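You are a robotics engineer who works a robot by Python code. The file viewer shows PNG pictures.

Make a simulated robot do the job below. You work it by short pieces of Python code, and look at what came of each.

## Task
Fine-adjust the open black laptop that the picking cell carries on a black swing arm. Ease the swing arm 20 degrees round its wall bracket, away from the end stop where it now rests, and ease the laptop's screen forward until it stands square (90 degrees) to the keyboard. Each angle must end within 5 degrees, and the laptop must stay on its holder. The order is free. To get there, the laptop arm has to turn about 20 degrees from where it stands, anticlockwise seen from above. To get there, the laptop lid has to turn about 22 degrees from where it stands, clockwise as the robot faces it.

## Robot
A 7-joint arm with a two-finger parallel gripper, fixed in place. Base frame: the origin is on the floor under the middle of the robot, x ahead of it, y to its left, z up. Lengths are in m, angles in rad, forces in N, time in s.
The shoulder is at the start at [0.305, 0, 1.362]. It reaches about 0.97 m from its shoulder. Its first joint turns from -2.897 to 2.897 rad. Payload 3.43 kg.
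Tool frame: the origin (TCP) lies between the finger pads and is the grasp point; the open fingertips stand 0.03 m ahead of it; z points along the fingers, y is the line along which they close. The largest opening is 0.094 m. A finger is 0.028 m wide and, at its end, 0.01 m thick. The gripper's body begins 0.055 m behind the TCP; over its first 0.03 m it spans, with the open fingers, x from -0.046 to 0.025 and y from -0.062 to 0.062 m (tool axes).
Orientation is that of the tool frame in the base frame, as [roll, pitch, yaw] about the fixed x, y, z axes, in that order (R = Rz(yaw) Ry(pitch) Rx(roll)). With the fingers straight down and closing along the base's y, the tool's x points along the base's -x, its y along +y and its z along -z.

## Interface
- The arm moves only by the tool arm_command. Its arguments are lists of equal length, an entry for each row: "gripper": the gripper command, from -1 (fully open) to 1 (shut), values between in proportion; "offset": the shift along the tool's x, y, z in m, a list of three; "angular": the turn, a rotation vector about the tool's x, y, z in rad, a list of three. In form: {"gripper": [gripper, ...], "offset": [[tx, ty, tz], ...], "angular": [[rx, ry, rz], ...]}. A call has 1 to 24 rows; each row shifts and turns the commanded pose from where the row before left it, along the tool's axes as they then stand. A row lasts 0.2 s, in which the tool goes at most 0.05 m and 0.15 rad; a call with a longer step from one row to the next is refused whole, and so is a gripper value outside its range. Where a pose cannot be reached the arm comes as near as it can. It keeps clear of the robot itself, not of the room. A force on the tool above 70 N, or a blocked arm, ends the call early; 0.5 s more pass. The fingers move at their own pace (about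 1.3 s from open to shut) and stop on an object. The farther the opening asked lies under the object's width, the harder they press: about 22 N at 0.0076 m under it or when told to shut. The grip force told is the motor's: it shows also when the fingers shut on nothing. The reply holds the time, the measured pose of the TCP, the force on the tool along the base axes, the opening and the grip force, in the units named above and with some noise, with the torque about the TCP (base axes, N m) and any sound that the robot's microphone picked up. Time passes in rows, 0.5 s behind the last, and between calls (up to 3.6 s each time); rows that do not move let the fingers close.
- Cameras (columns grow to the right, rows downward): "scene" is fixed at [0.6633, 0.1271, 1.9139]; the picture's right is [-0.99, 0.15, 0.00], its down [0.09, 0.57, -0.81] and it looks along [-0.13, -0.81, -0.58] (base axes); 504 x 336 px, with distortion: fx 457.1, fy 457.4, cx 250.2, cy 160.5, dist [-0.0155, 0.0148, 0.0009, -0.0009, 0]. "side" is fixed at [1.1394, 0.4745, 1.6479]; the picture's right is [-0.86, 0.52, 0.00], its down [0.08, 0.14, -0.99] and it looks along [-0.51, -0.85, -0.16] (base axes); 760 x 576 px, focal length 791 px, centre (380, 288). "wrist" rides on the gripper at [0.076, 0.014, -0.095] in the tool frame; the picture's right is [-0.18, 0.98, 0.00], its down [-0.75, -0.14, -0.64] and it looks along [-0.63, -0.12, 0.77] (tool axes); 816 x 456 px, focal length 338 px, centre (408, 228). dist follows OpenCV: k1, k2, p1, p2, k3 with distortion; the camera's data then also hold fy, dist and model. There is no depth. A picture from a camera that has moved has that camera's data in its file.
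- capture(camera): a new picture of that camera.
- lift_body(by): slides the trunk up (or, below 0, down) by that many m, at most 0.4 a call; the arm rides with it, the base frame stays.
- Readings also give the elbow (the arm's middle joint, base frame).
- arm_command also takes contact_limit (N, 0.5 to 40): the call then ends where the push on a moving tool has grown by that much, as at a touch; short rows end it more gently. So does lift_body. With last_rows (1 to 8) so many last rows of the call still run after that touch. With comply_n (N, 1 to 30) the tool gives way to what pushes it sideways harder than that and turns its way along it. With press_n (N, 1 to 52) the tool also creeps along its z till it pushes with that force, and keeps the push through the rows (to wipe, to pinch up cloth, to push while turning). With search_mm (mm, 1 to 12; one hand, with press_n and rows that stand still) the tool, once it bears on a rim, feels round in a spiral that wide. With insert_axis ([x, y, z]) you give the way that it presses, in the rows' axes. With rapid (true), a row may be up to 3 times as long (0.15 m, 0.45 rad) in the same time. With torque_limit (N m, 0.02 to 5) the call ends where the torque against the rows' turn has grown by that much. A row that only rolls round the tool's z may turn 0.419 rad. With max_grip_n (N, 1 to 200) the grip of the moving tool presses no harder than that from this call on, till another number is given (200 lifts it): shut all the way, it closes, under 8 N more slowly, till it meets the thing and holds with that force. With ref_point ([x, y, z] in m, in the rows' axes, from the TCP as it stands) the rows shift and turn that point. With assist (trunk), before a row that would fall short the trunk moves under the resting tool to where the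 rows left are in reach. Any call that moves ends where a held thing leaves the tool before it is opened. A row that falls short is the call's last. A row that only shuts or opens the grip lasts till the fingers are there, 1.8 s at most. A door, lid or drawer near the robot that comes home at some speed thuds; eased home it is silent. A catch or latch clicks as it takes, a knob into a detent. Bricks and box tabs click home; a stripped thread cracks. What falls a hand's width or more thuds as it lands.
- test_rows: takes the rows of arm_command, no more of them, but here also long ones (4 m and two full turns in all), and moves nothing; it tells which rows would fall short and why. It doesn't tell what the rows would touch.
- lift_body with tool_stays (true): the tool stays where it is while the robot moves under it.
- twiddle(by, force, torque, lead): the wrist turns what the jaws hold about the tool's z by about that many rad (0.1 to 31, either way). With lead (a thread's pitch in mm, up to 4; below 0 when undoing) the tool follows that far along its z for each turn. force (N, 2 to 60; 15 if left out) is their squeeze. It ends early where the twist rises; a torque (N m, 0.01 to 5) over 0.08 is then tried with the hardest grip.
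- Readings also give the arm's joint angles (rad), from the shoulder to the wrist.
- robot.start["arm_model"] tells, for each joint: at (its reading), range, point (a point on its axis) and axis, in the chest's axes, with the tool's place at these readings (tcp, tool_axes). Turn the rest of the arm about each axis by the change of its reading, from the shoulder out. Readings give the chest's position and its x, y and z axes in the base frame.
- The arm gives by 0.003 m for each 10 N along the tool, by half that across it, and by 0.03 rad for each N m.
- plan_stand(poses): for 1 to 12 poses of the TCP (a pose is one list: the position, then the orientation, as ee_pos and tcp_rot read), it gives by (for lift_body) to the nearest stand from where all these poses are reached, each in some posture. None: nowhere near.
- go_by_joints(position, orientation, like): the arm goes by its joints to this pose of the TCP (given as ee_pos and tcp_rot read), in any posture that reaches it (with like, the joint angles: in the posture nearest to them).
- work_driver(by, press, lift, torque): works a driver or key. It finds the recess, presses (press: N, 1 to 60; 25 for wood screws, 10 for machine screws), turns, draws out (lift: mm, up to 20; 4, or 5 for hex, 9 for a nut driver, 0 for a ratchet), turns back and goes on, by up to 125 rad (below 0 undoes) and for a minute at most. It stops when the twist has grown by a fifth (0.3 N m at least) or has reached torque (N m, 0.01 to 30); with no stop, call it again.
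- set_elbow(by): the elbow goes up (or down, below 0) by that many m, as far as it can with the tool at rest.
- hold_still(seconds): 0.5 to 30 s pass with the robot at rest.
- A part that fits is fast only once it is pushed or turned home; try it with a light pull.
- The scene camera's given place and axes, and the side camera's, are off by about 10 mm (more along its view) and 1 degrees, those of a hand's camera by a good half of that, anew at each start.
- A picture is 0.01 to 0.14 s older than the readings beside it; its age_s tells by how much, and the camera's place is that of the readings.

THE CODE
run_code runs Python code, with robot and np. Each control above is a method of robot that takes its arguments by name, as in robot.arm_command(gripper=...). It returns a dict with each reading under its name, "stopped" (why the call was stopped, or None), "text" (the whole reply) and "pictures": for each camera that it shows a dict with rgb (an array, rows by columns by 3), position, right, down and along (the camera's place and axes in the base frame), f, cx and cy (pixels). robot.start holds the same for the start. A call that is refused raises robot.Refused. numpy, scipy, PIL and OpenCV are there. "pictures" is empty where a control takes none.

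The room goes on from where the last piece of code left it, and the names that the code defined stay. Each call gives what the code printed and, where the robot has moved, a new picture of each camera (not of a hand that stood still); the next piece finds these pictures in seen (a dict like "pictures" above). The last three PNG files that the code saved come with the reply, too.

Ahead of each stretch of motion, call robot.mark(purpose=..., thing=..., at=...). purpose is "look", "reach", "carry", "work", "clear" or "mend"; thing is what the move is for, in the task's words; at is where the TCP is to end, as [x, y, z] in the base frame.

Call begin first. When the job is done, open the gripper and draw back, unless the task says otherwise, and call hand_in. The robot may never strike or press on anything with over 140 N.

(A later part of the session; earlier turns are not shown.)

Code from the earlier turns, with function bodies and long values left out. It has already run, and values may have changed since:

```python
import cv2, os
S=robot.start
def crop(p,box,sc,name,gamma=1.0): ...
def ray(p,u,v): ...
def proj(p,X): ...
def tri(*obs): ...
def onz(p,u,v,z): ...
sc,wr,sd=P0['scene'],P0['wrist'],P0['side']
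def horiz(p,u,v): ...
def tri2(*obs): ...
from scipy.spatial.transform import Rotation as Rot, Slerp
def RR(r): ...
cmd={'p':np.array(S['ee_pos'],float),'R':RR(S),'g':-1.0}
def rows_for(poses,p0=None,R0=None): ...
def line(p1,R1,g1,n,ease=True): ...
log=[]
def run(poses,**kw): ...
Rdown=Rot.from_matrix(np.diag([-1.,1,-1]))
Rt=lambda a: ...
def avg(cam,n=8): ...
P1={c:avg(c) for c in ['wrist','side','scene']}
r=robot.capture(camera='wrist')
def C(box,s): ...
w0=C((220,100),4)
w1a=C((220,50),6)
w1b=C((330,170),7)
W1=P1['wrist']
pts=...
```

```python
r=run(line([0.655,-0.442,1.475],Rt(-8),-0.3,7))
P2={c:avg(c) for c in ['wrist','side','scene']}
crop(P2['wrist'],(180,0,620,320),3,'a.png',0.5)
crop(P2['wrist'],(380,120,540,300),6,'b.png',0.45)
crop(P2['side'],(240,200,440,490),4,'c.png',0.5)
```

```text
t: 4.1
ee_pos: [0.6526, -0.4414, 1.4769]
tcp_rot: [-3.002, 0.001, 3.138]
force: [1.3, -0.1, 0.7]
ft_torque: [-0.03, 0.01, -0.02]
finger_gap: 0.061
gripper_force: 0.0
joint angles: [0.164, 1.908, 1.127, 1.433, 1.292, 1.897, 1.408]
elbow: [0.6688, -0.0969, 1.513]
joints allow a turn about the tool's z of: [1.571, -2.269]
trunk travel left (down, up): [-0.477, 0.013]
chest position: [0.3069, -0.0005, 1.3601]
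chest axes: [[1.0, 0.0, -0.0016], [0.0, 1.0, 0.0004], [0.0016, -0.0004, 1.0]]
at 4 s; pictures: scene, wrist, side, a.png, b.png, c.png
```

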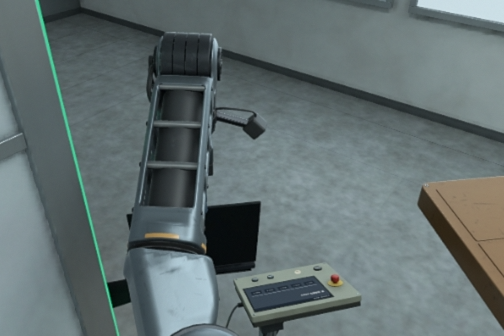

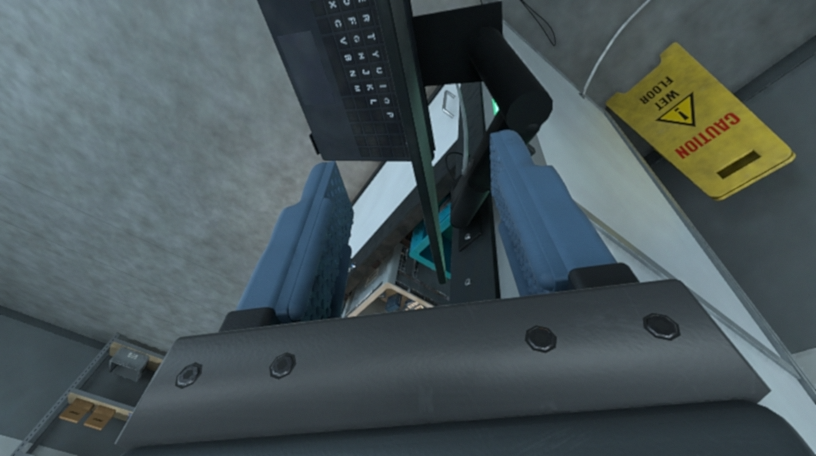

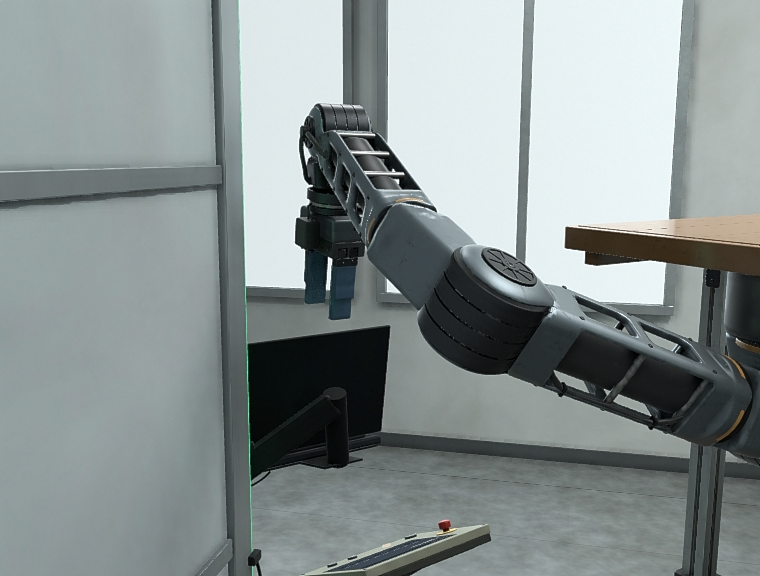

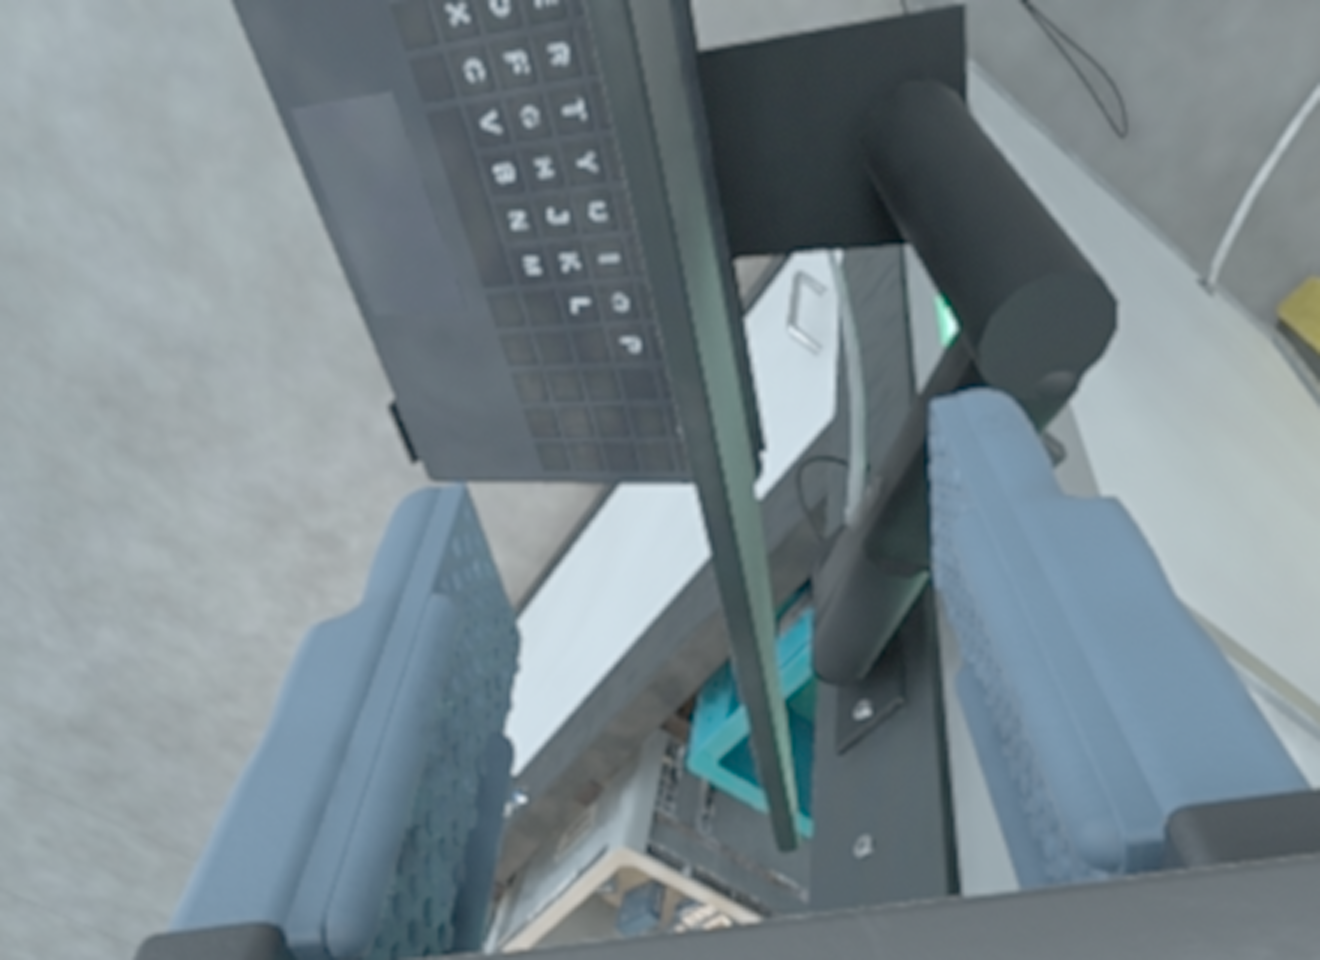

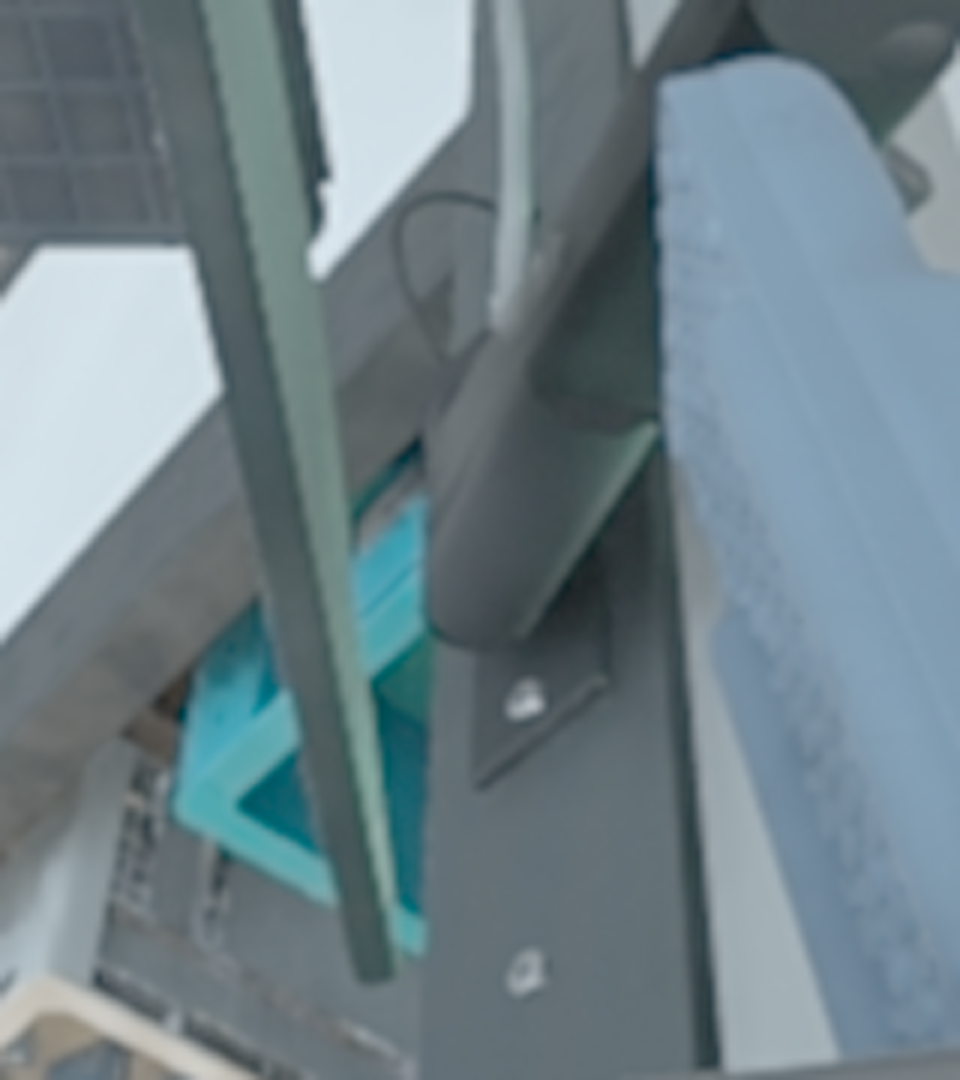

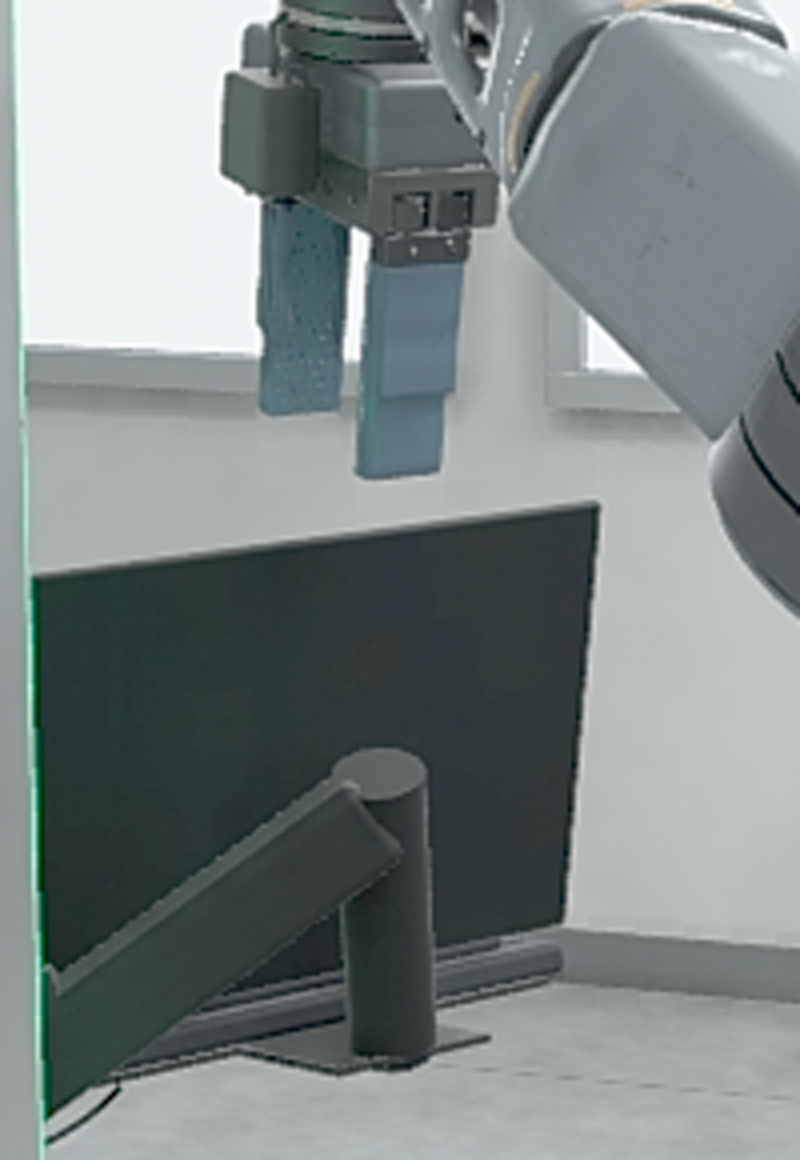

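```python
W2=P2['wrist']
crop(P2['scene'],(200,190,380,336),6,'a.png',0.55)
crop(P1['scene'],(100,140,320,310),6,'b.png',0.5)
crop(P1['wrist'],(350,100,500,250),7,'c.png',0.45)
```

```text
at 4 s; pictures: a.png, b.png, c.png
```

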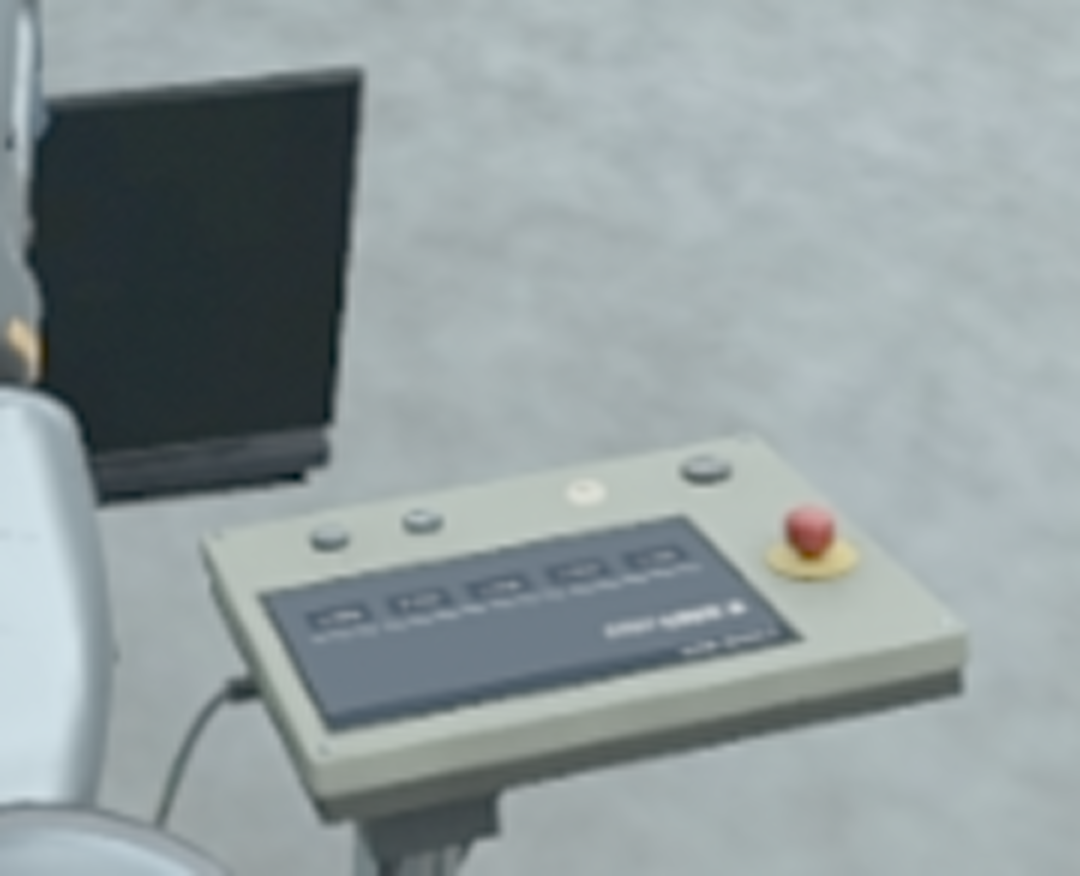

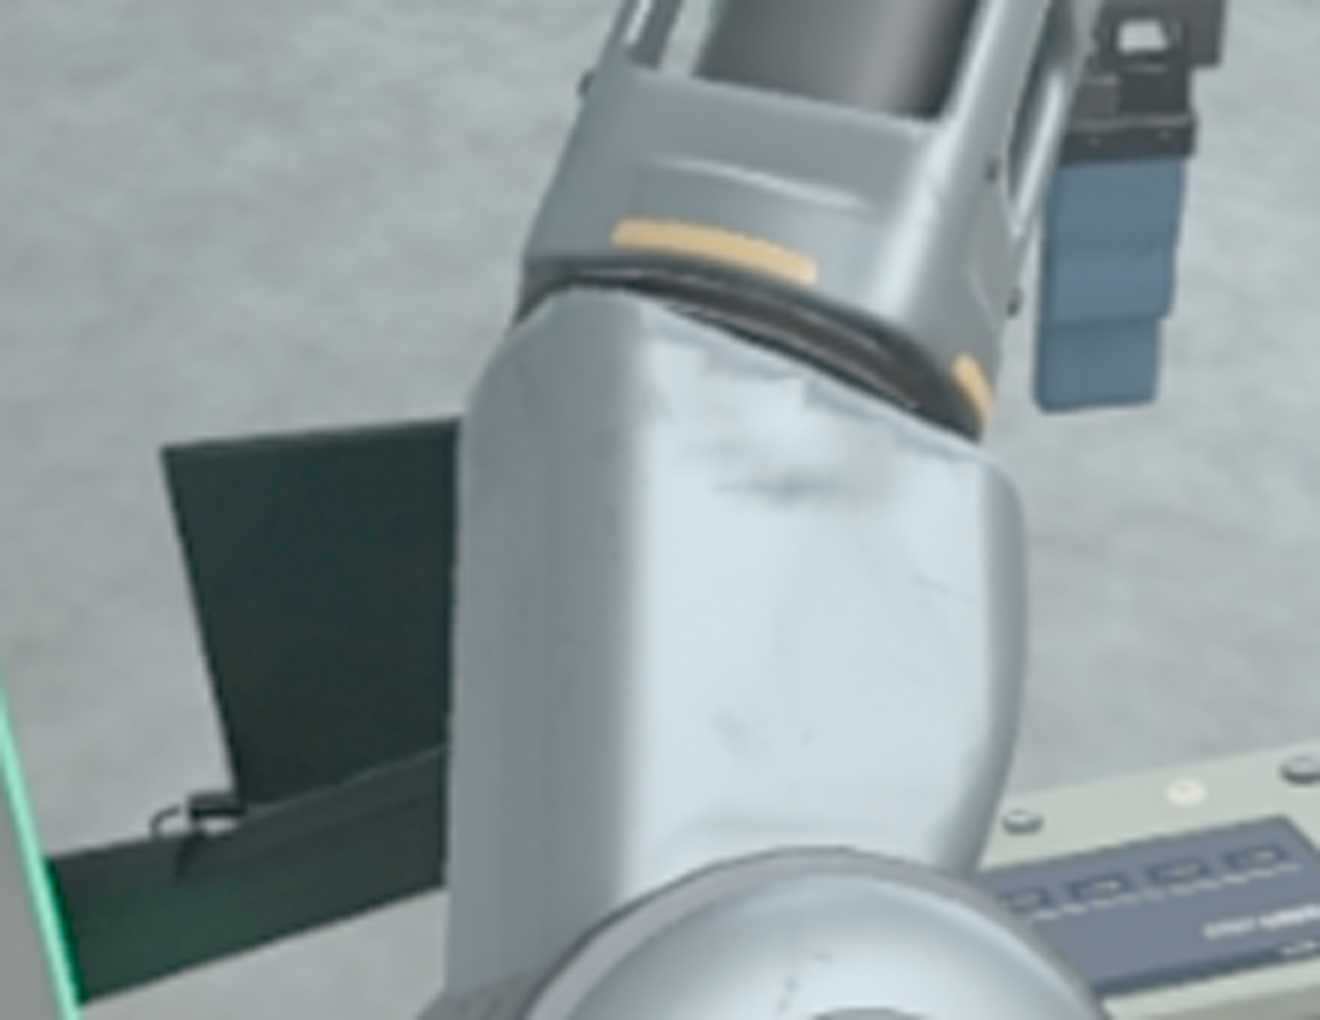

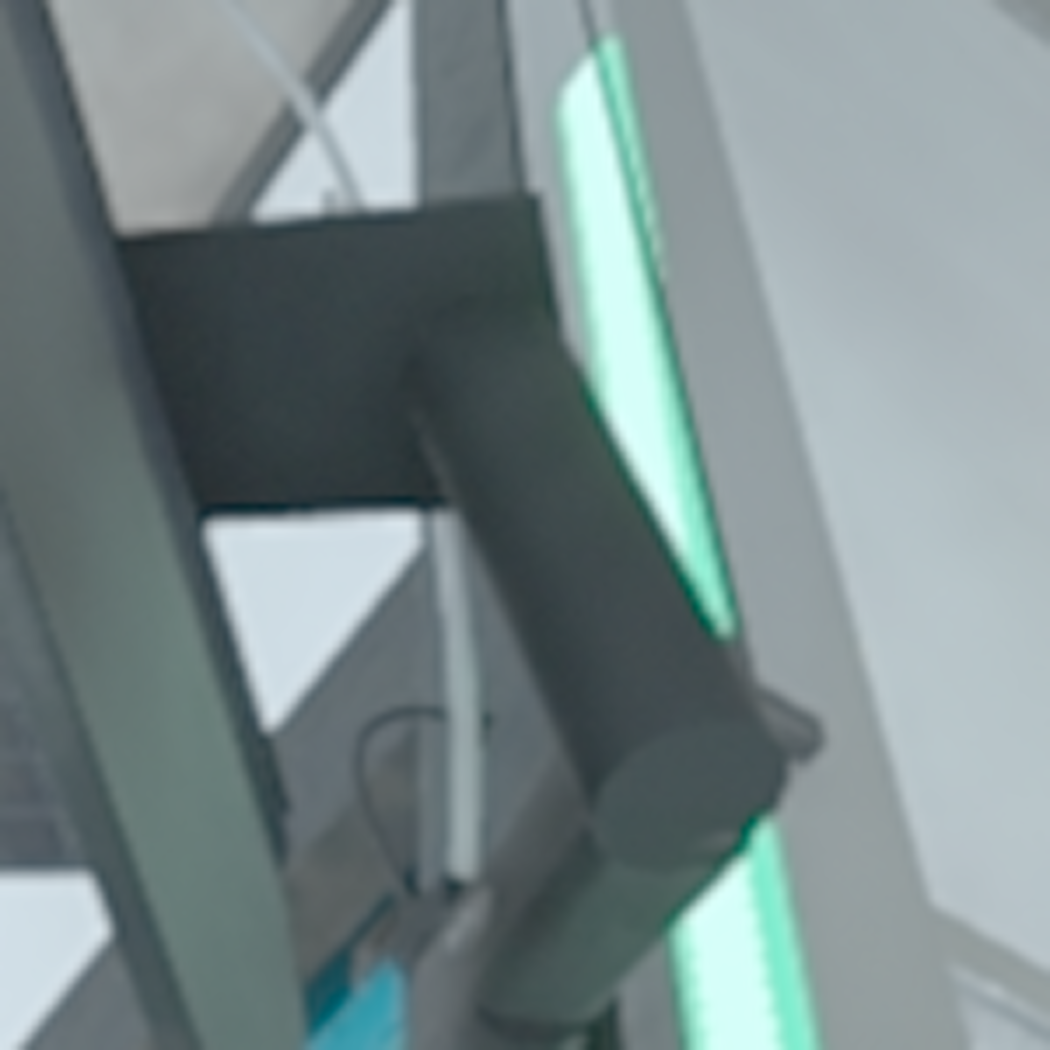

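```python
from scipy.optimize import least_squares
w2a=C((180,0),3);w2b=C((380,120),6);w1c=C((350,100),7);s1=C((240,310),6);s2=C((240,200),4);s0=C((220,300),4);c2=C((200,190),6);c1=C((100,140),6);c0=C((80,170),4);w0f=C((0,0),2)
views={'w0':(wr,'w'),'w1':(W1,'w'),'w2':(W2,'w'),'sd':(sd,'sd'),'sc':(sc,'sc')}
O={}
for k,(a,b) in pts.items(): O[k]={'w0':a,'w1':b}
L1=dict(X=(520,463),C=(548,528),F=(614,520),V=(576,593),G=(637,588),B=(600,653),H=(661,648),N=(624,710),J=(686,708),M=(648,768),K=(708,767),L=(727,822))
L2=dict(X=(458,14),C=(475,72),F=(516,62),V=(490,123),G=(530,117),B=(504,173),H=(544,168),N=(518,220),J=(557,216),M=(533,265),K=(570,262),L=(580,305))
for k in L1: O.setdefault(k,{}).update(w1=w1a(*L1[k]),w2=w2a(*L2[k]))
O['lidtop back'].update(sd=s1(899,98),sc=c2(362,76))
O['posttop'].update(w2=w2a(1045,338),sd=s1(569,501),sc=c0(438,388))
O['platecorner']=dict(w0=w0(773,390),w1=w1c(541,192),w2=w2a(965,5),sd=s1(737,895))
O['screw']=dict(w1=w1b(646,750),w2=w2b(525,700))
O['br1']=dict(w1=w1b(612,830),w2=w2b(478,790));O['br2']=dict(w1=w1b(716,735),w2=w2b(610,682))
O['lidtop far']=dict(w2=w2b(394,978),sc=c1(163,451))
O['lidbot near']=dict(sd=s1(846,722),sc=c2(331,424))
O['lidbot far']=dict(w1=w1b(424,385),w0=w0(652,690),w2=w2b(312,250))
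O['btn1']=dict(w0=w0f(476,144),w1=(229,15),sc=c2(329,539),sd=s0(448,1060))
O['btn2']=dict(w0=w0f(449,96),sc=c2(422,521),sd=s0(529,1030))
O['btn3']=dict(sc=c2(586,491),sd=s0(668,981));O['btn4']=dict(sc=c2(706,469),sd=s0(763,946))
O['pancorner']=dict(w0=w0f(487,199),w1=(235,49),sc=c2(203,535))
O['pad']=dict(w1=w1a(420,545),w2=w2a(393,92))
O['sensor']=dict(w0=w0(912,588),sd=s0(140,1028))
# sift between wrist views
def g8(p): return cv2.cvtColor((255*(np.clip(p['rgb'],0,255)/255.)**0.6).astype(np.uint8),cv2.COLOR_RGB2GRAY)
sift=cv2.SIFT_create(contrastThreshold=0.01)
def match(a,b,pre):
    ka,da=sift.detectAndCompute(g8(views[a][0]),None);kb,db=sift.detectAndCompute(g8(views[b][0]),None)
    n=0
    for m,m2 in cv2.BFMatcher().knnMatch(da,db,k=2):
        if m.distance<0.65*m2.distance:
            pa=np.array(ka[m.queryIdx].pt)-0.25;pb=np.array(kb[m.trainIdx].pt)-0.25
            if np.linalg.norm(pa-pb)<5: continue
            X,e=tri((views[a][0],*pa),(views[b][0],*pb))
            if np.linalg.norm(proj(views[a][0],X)[0]-pa)<2.5 and -0.3<X[2]<1.2 and n<40:
                O[f'{pre}{n}']={a:tuple(pa),b:tuple(pb)};n+=1
    return n
print(match('w0','w1','_a'),match('w1','w2','_b'))
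def T(r,x): return np.array(r['ee_pos'])+RR(r).apply(x)
known=[('sd',T(log[1],[0,0.0385,0.03]),s2(402,475),1.5),('sd',T(log[1],[0,-0.0305,0.03]),s2(301,412),1.5),
('sc',T(log[0],[0,0.055,0.03]),c1(1098,407),1.5),('sc',T(S,[0,0.055,0.03]),c0(1097,191),1.5),('sd',T(log[0],[0,-0.047,0.03]),(396,270),1.5)]
def adj(p,d):
    q=dict(p);B=np.stack([p['right'],p['down'],p['along']],1)
    q['position']=p['position']+B@d[:3];B=B@Rot.from_rotvec(d[3:]).as_matrix()
    q['right'],q['down'],q['along']=B.T;return q
def BA():
    names=list(O);wv=[v for v in views if views[v][1]=='w']
    X0=np.array([tri(*[(views[v][0],*uv) for v,uv in O[k].items()])[0] for k in names])
    nc=18+6*len(wv)
    def cams(x):
        D={'w':x[:6],'sd':x[6:12],'sc':x[12:18]}
        return {v:adj(p,D[t]+(x[18+6*wv.index(v):24+6*wv.index(v)] if t=='w' else 0)) for v,(p,t) in views.items()}
    idx={v:[i for i,k in enumerate(names) if v in O[k]] for v in views};uv={v:np.array([O[names[i]][v] for i in idx[v]]) for v in views}
    sig=np.r_[[.005]*3,[.009]*3,[.01,.01,.015],[.016]*3,[.01,.01,.015],[.016]*3,([.0004]*3+[.001]*3)*len(wv)]
    def f(x):
        cs=cams(x);X=x[nc:].reshape(-1,3)
        res=[((proj(cs[v],X[idx[v]])-uv[v])/0.5).ravel() for v in views]
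        res+=[(proj(cs[v],Xk)[0]-u)/s for v,Xk,u,s in known]
        return np.concatenate(res+[x[:nc]/sig])
    s=least_squares(f,np.r_[np.zeros(nc),X0.ravel()],loss='soft_l1',f_scale=1.5,x_scale=0.01,max_nfev=60)
    cov=np.linalg.pinv(s.jac.T@s.jac);sdv=np.sqrt(np.diag(cov))
    cs=cams(s.x);X=dict(zip(names,s.x[nc:].reshape(-1,3)))
    print(s.x[:18].reshape(3,6),'\n',sdv[:18].reshape(3,6),s.cost)
    for i,k in enumerate(names):
        if k[0]!='_':print(k,X[k],sdv[nc+3*i:nc+3*i+3],[round(float(np.linalg.norm(proj(cs[v],X[k])[0]-u)),1) for v,u in O[k].items()])
    print([(proj(cs[v],Xk)[0]-u) for v,Xk,u,s_ in known])
    return cs,X,s.x[:18].reshape(3,6)
cs,X,D=BA()
```

```text
40 40
[[-0.0028 -0.0002  0.001  -0.0035  0.0075  0.0051]
 [ 0.0018 -0.0018 -0.0024  0.0001  0.0136 -0.0027]
 [-0.0015  0.0052  0.0173  0.0082  0.0127 -0.011 ]] 
 [[0.0029 0.0021 0.0017 0.0043 0.005  0.0052]
 [0.0055 0.007  0.0085 0.0065 0.0051 0.0054]
 [0.0033 0.0039 0.0063 0.0059 0.0045 0.0064]] 37.429865087959584
lidtop back [ 0.5479 -0.4496  1.4129] [0.0018 0.003  0.0016] [0.5, 0.5, 0.2, 0.2]
A [ 0.5756 -0.521   1.2352] [0.0025 0.004  0.0045] [0.1, 0.1]
Q [ 0.5759 -0.5063  1.2381] [0.0025 0.0039 0.0045] [0.1, 0.1]
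S [ 0.5897 -0.5195  1.2373] [0.0027 0.004  0.0047] [0.0, 0.0]
D [ 0.6037 -0.5189  1.2383] [0.0028 0.004  0.0048] [0.0, 0.0]
F [ 0.6189 -0.5195  1.2361] [0.0022 0.0037 0.0027] [0.3, 0.5, 0.1]
frontcorner [ 0.551  -0.6131  1.2059] [0.0025 0.0047 0.0049] [0.2, 0.2]
lipfar [ 0.5842 -0.6159  1.2115] [0.0028 0.0048 0.0052] [0.1, 0.1]
lipnear [ 0.5591 -0.6172  1.2113] [0.0026 0.0048 0.0049] [0.1, 0.1]
posttop [ 0.6722 -0.3857  1.3501] [0.0019 0.0032 0.0018] [1.1, 0.3, 0.5, 0.2, 0.9]
rearcorner [ 0.5478 -0.469   1.2401] [0.0023 0.0037 0.0041] [0.2, 0.2]
X [ 0.6051 -0.5344  1.2321] [0.0022 0.0037 0.0034] [0.1, 0.1]
C [ 0.6203 -0.5351  1.2292] [0.0023 0.0038 0.0036] [0.1, 0.1]
V [ 0.6338 -0.5338  1.2321] [0.0023 0.0038 0.0037] [0.0, 0.0]
G [ 0.6336 -0.5199  1.2352] [0.0023 0.0037 0.0036] [0.0, 0.0]
B [ 0.6483 -0.5342  1.231 ] [0.0024 0.0038 0.0039] [0.0, 0.0]
H [ 0.6484 -0.5202  1.2336] [0.0023 0.0038 0.0038] [0.0, 0.0]
N [ 0.663  -0.5343  1.2296] [0.0024 0.0039 0.0041] [0.0, 0.0]
J [ 0.6625 -0.5195  1.2346] [0.0024 0.0038 0.004 ] [0.1, 0.1]
M [ 0.6775 -0.5335  1.2304] [0.0026 0.0039 0.0043] [0.3, 0.2]
K [ 0.6767 -0.5189  1.2358] [0.0025 0.0038 0.0042] [0.1, 0.1]
L [ 0.6907 -0.519   1.2363] [0.0027 0.0038 0.0044] [0.1, 0.1]
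platecorner [ 0.6248 -0.3941  1.2493] [0.002  0.0035 0.0023] [0.6, 0.2, 0.2, 0.3]
screw [ 0.8522 -0.4371  1.2685] [0.0072 0.0037 0.0076] [0.0, 0.0]
br1 [ 0.8732 -0.4483  1.272 ] [0.0087 0.0038 0.0085] [0.1, 0.0]
br2 [ 0.8402 -0.4205  1.2776] [0.0065 0.0036 0.0069] [0.1, 0.1]
lidtop far [ 0.761  -0.446   1.4148] [0.0026 0.0031 0.0021] [0.2, 0.5]
lidbot near [ 0.5491 -0.4711  1.2524] [0.0021 0.004  0.0026] [0.3, 0.3]
lidbot far [ 0.7581 -0.4669  1.2492] [0.0029 0.0037 0.004 ] [0.7, 0.9, 0.9]
btn1 [ 0.5025 -0.7121  0.9121] [0.003  0.0067 0.0058] [0.3, 0.3, 0.2, 0.1]
btn2 [ 0.4582 -0.7152  0.9133] [0.0031 0.0068 0.0059] [0.1, 0.1, 0.0]
btn3 [ 0.3789 -0.72    0.9144] [0.0039 0.0079 0.0067] [0.2, 0.1]
btn4 [ 0.3199 -0.7255  0.9144] [0.0042 0.0081 0.0069] [0.1, 0.1]
pancorner [ 0.5573 -0.7369  0.8953] [0.0032 0.007  0.0069] [0.2, 0.2, 0.1]
pad [ 0.6222 -0.5659  1.221 ] [0.0023 0.0039 0.0037] [0.1, 0.1]
sensor [ 0.7972 -0.3585  1.172 ] [0.0026 0.0041 0.0031] [0.0, 0.0]
[array([-1.0666,  0.2321]), array([0.2435, 0.3961]), array([-0.1223, -0.4941]), array([-0.0764, -0.6984]), array([1.2183, 0.416 ])]
at 4 s; pictures: none, as the robot has not moved
```

```python
gap=lambda w:1-2*w/0.094
yaw0=np.radians(1.0);Rz0=Rot.from_rotvec([0,0,yaw0]);hx=Rz0.apply([1,0,0])
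Rl=Rz0*Rt(-7.7)
topb=np.array([0.6545,-0.4478,1.414]);H=np.array([0.655,-0.4725,1.247])
# back pad 4 mm behind the lid, tips 22 mm below its edge
pg=topb+Rl.apply([0,0.004-0.010,-0.008])
print(pg)
robot.mark(purpose='reach',thing='laptop lid',at=pg.tolist())
r=run(line(pg,Rl,gap(0.02),6))
P3={c:avg(c) for c in ['wrist','side','scene']}
crop(P3['wrist'],(180,0,620,320),3,'a.png',0.5)
crop(P3['side'],(240,200,440,490),4,'c.png',0.5)
```

```text
[ 0.6546 -0.4527  1.4227]
t: 5.6
ee_pos: [0.6535, -0.452, 1.425]
tcp_rot: [-3.003, -0.002, -3.13]
force: [1.0, 0.1, 0.8]
ft_torque: [0.02, -0.04, 0.0]
finger_gap: 0.0198
gripper_force: 0.1
joint angles: [0.15, 1.857, 1.201, 1.511, 1.318, 1.808, 1.37]
elbow: [0.6791, -0.0952, 1.491]
joints allow a turn about the tool's z of: [1.571, -2.618]
trunk travel left (down, up): [-0.477, 0.013]
chest position: [0.3074, -0.0004, 1.3617]
chest axes: [[1.0, 0.0, -0.0016], [0.0, 1.0, 0.0004], [0.0016, -0.0004, 1.0]]
at 6 s; pictures: scene, wrist, side, a.png, c.png
```

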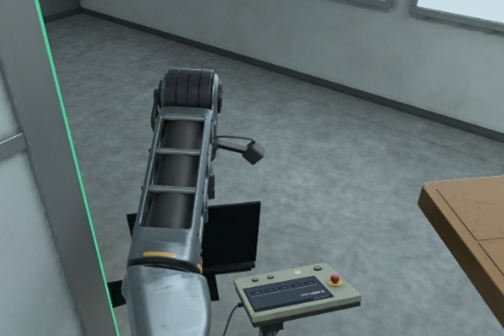

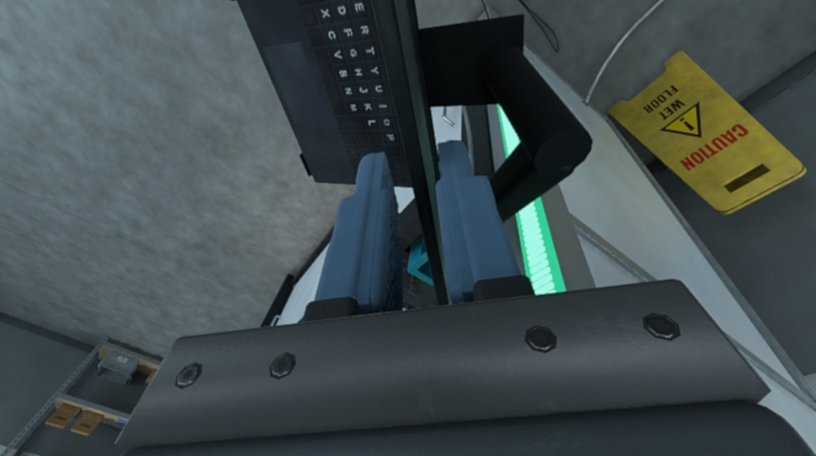

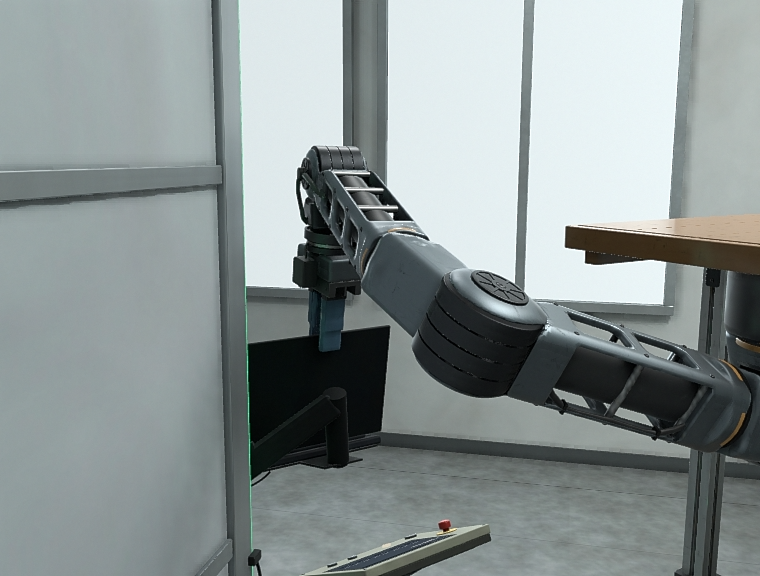

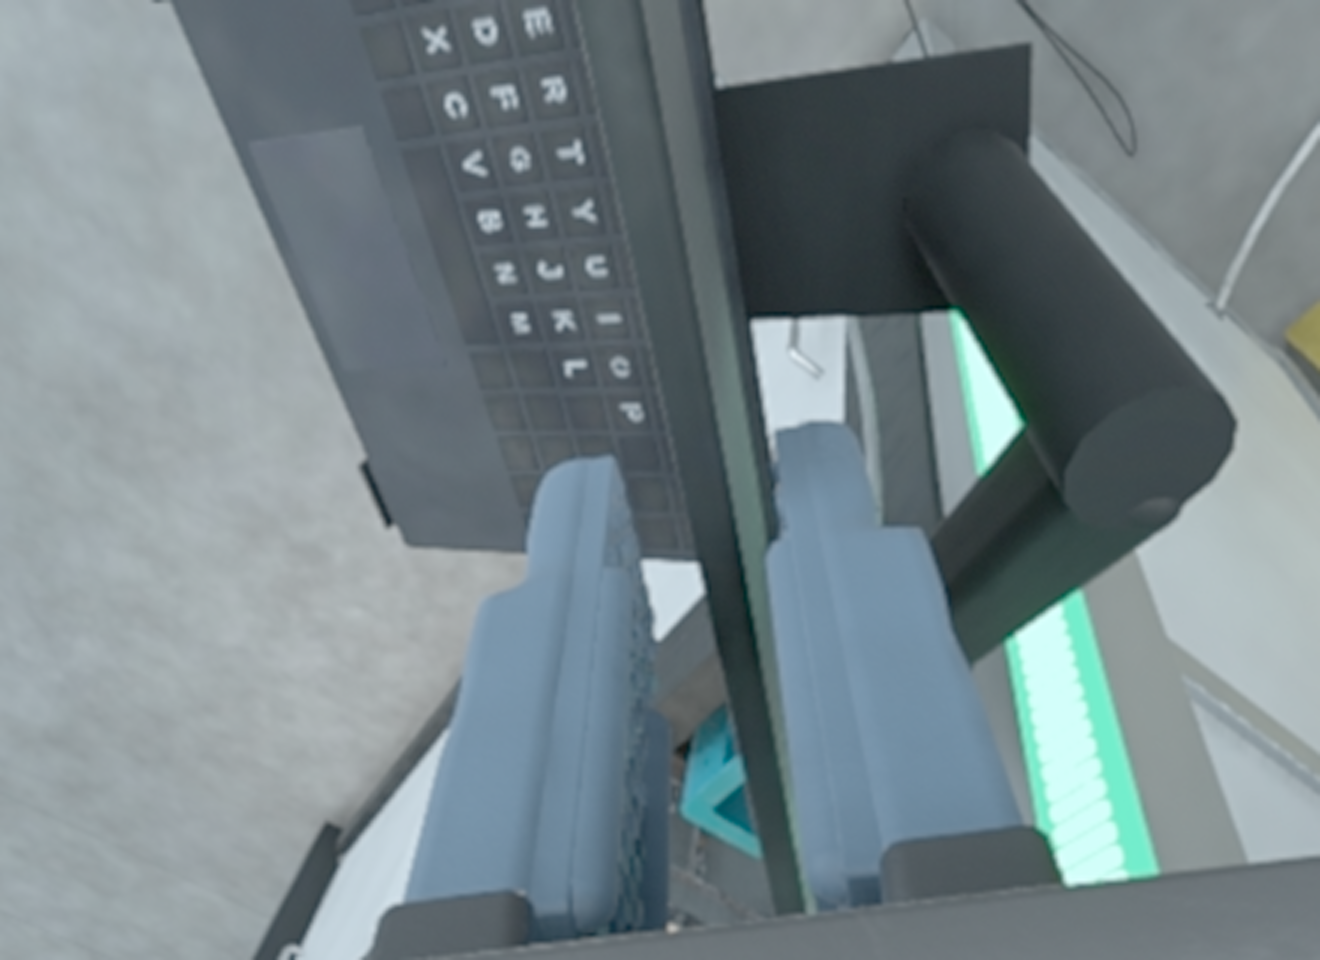

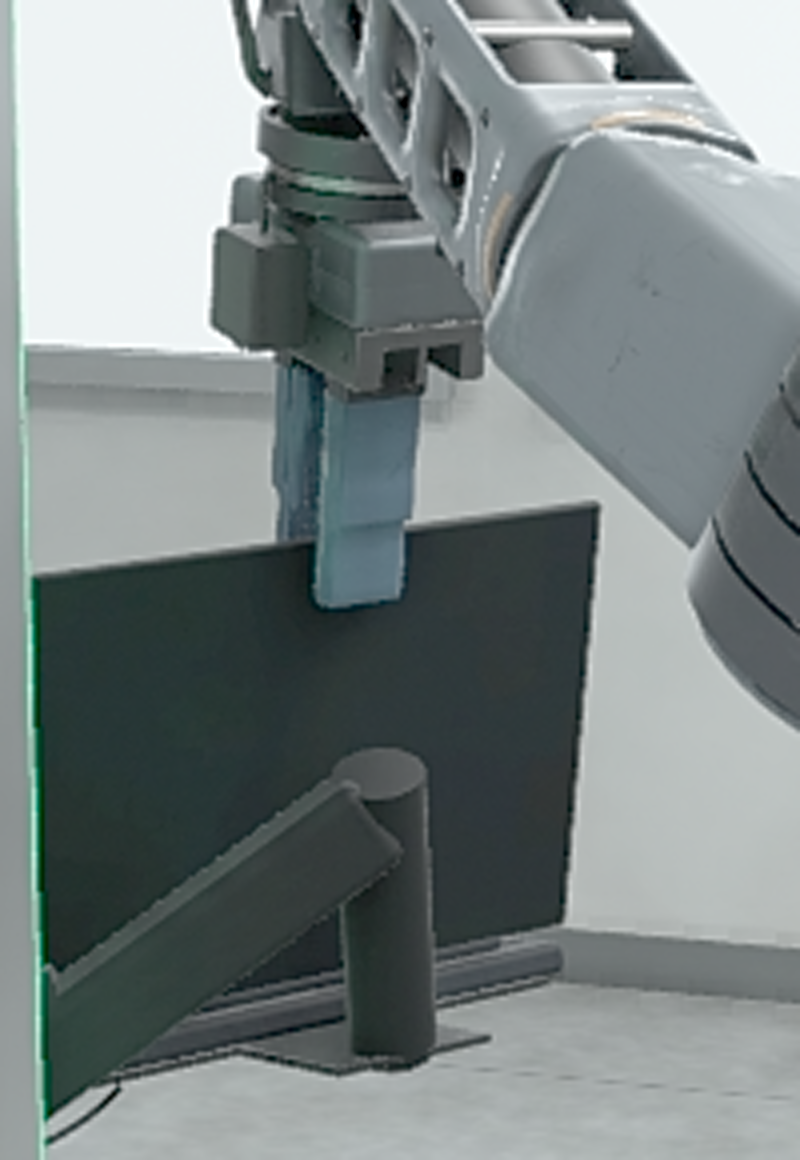

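```python
def lidpose(a,sl=0.004):
    Q=Rot.from_rotvec(hx*np.radians(a))
    return (H+Q.apply(pg+Rl.apply([0,-sl,0])-H),Q*Rl,gap(0.02))
print(robot.test_rows(**rows_for([lidpose(a) for a in np.linspace(1,22,12)]))['text'])
robot.mark(purpose='work',thing='laptop lid',at=lidpose(21.5)[0].tolist())
r=run([lidpose(a,min(0.004,0.002*(i+1))) for i,a in enumerate([0.5,1.2,2.6,4.1,5.6,7.1,8.6,10])],contact_limit=15)
P4={c:avg(c) for c in ['wrist','side','scene']}
crop(P4['wrist'],(180,0,820,320),2,'a.png',0.5)
crop(P4['side'],(240,200,440,490),4,'c.png',0.5)
```

```text
every row is in reach
t: 7.7
ee_pos: [0.6544, -0.4871, 1.4243]
tcp_rot: [3.097, 0.001, -3.124]
force: [-0.5, 1.1, -0.4]
ft_torque: [0.02, -0.02, 0.04]
finger_gap: 0.0198
gripper_force: 0.4
joint angles: [0.328, 1.927, 1.344, 1.255, 1.285, 1.929, 1.454]
elbow: [0.6495, -0.1554, 1.5109]
joints allow a turn about the tool's z of: [1.571, -2.269]
trunk travel left (down, up): [-0.477, 0.013]
chest position: [0.3074, -0.0006, 1.3614]
chest axes: [[1.0, 0.0001, -0.0015], [-0.0001, 1.0, 0.0005], [0.0015, -0.0005, 1.0]]
at 8 s; pictures: scene, wrist, side, a.png, c.png
```

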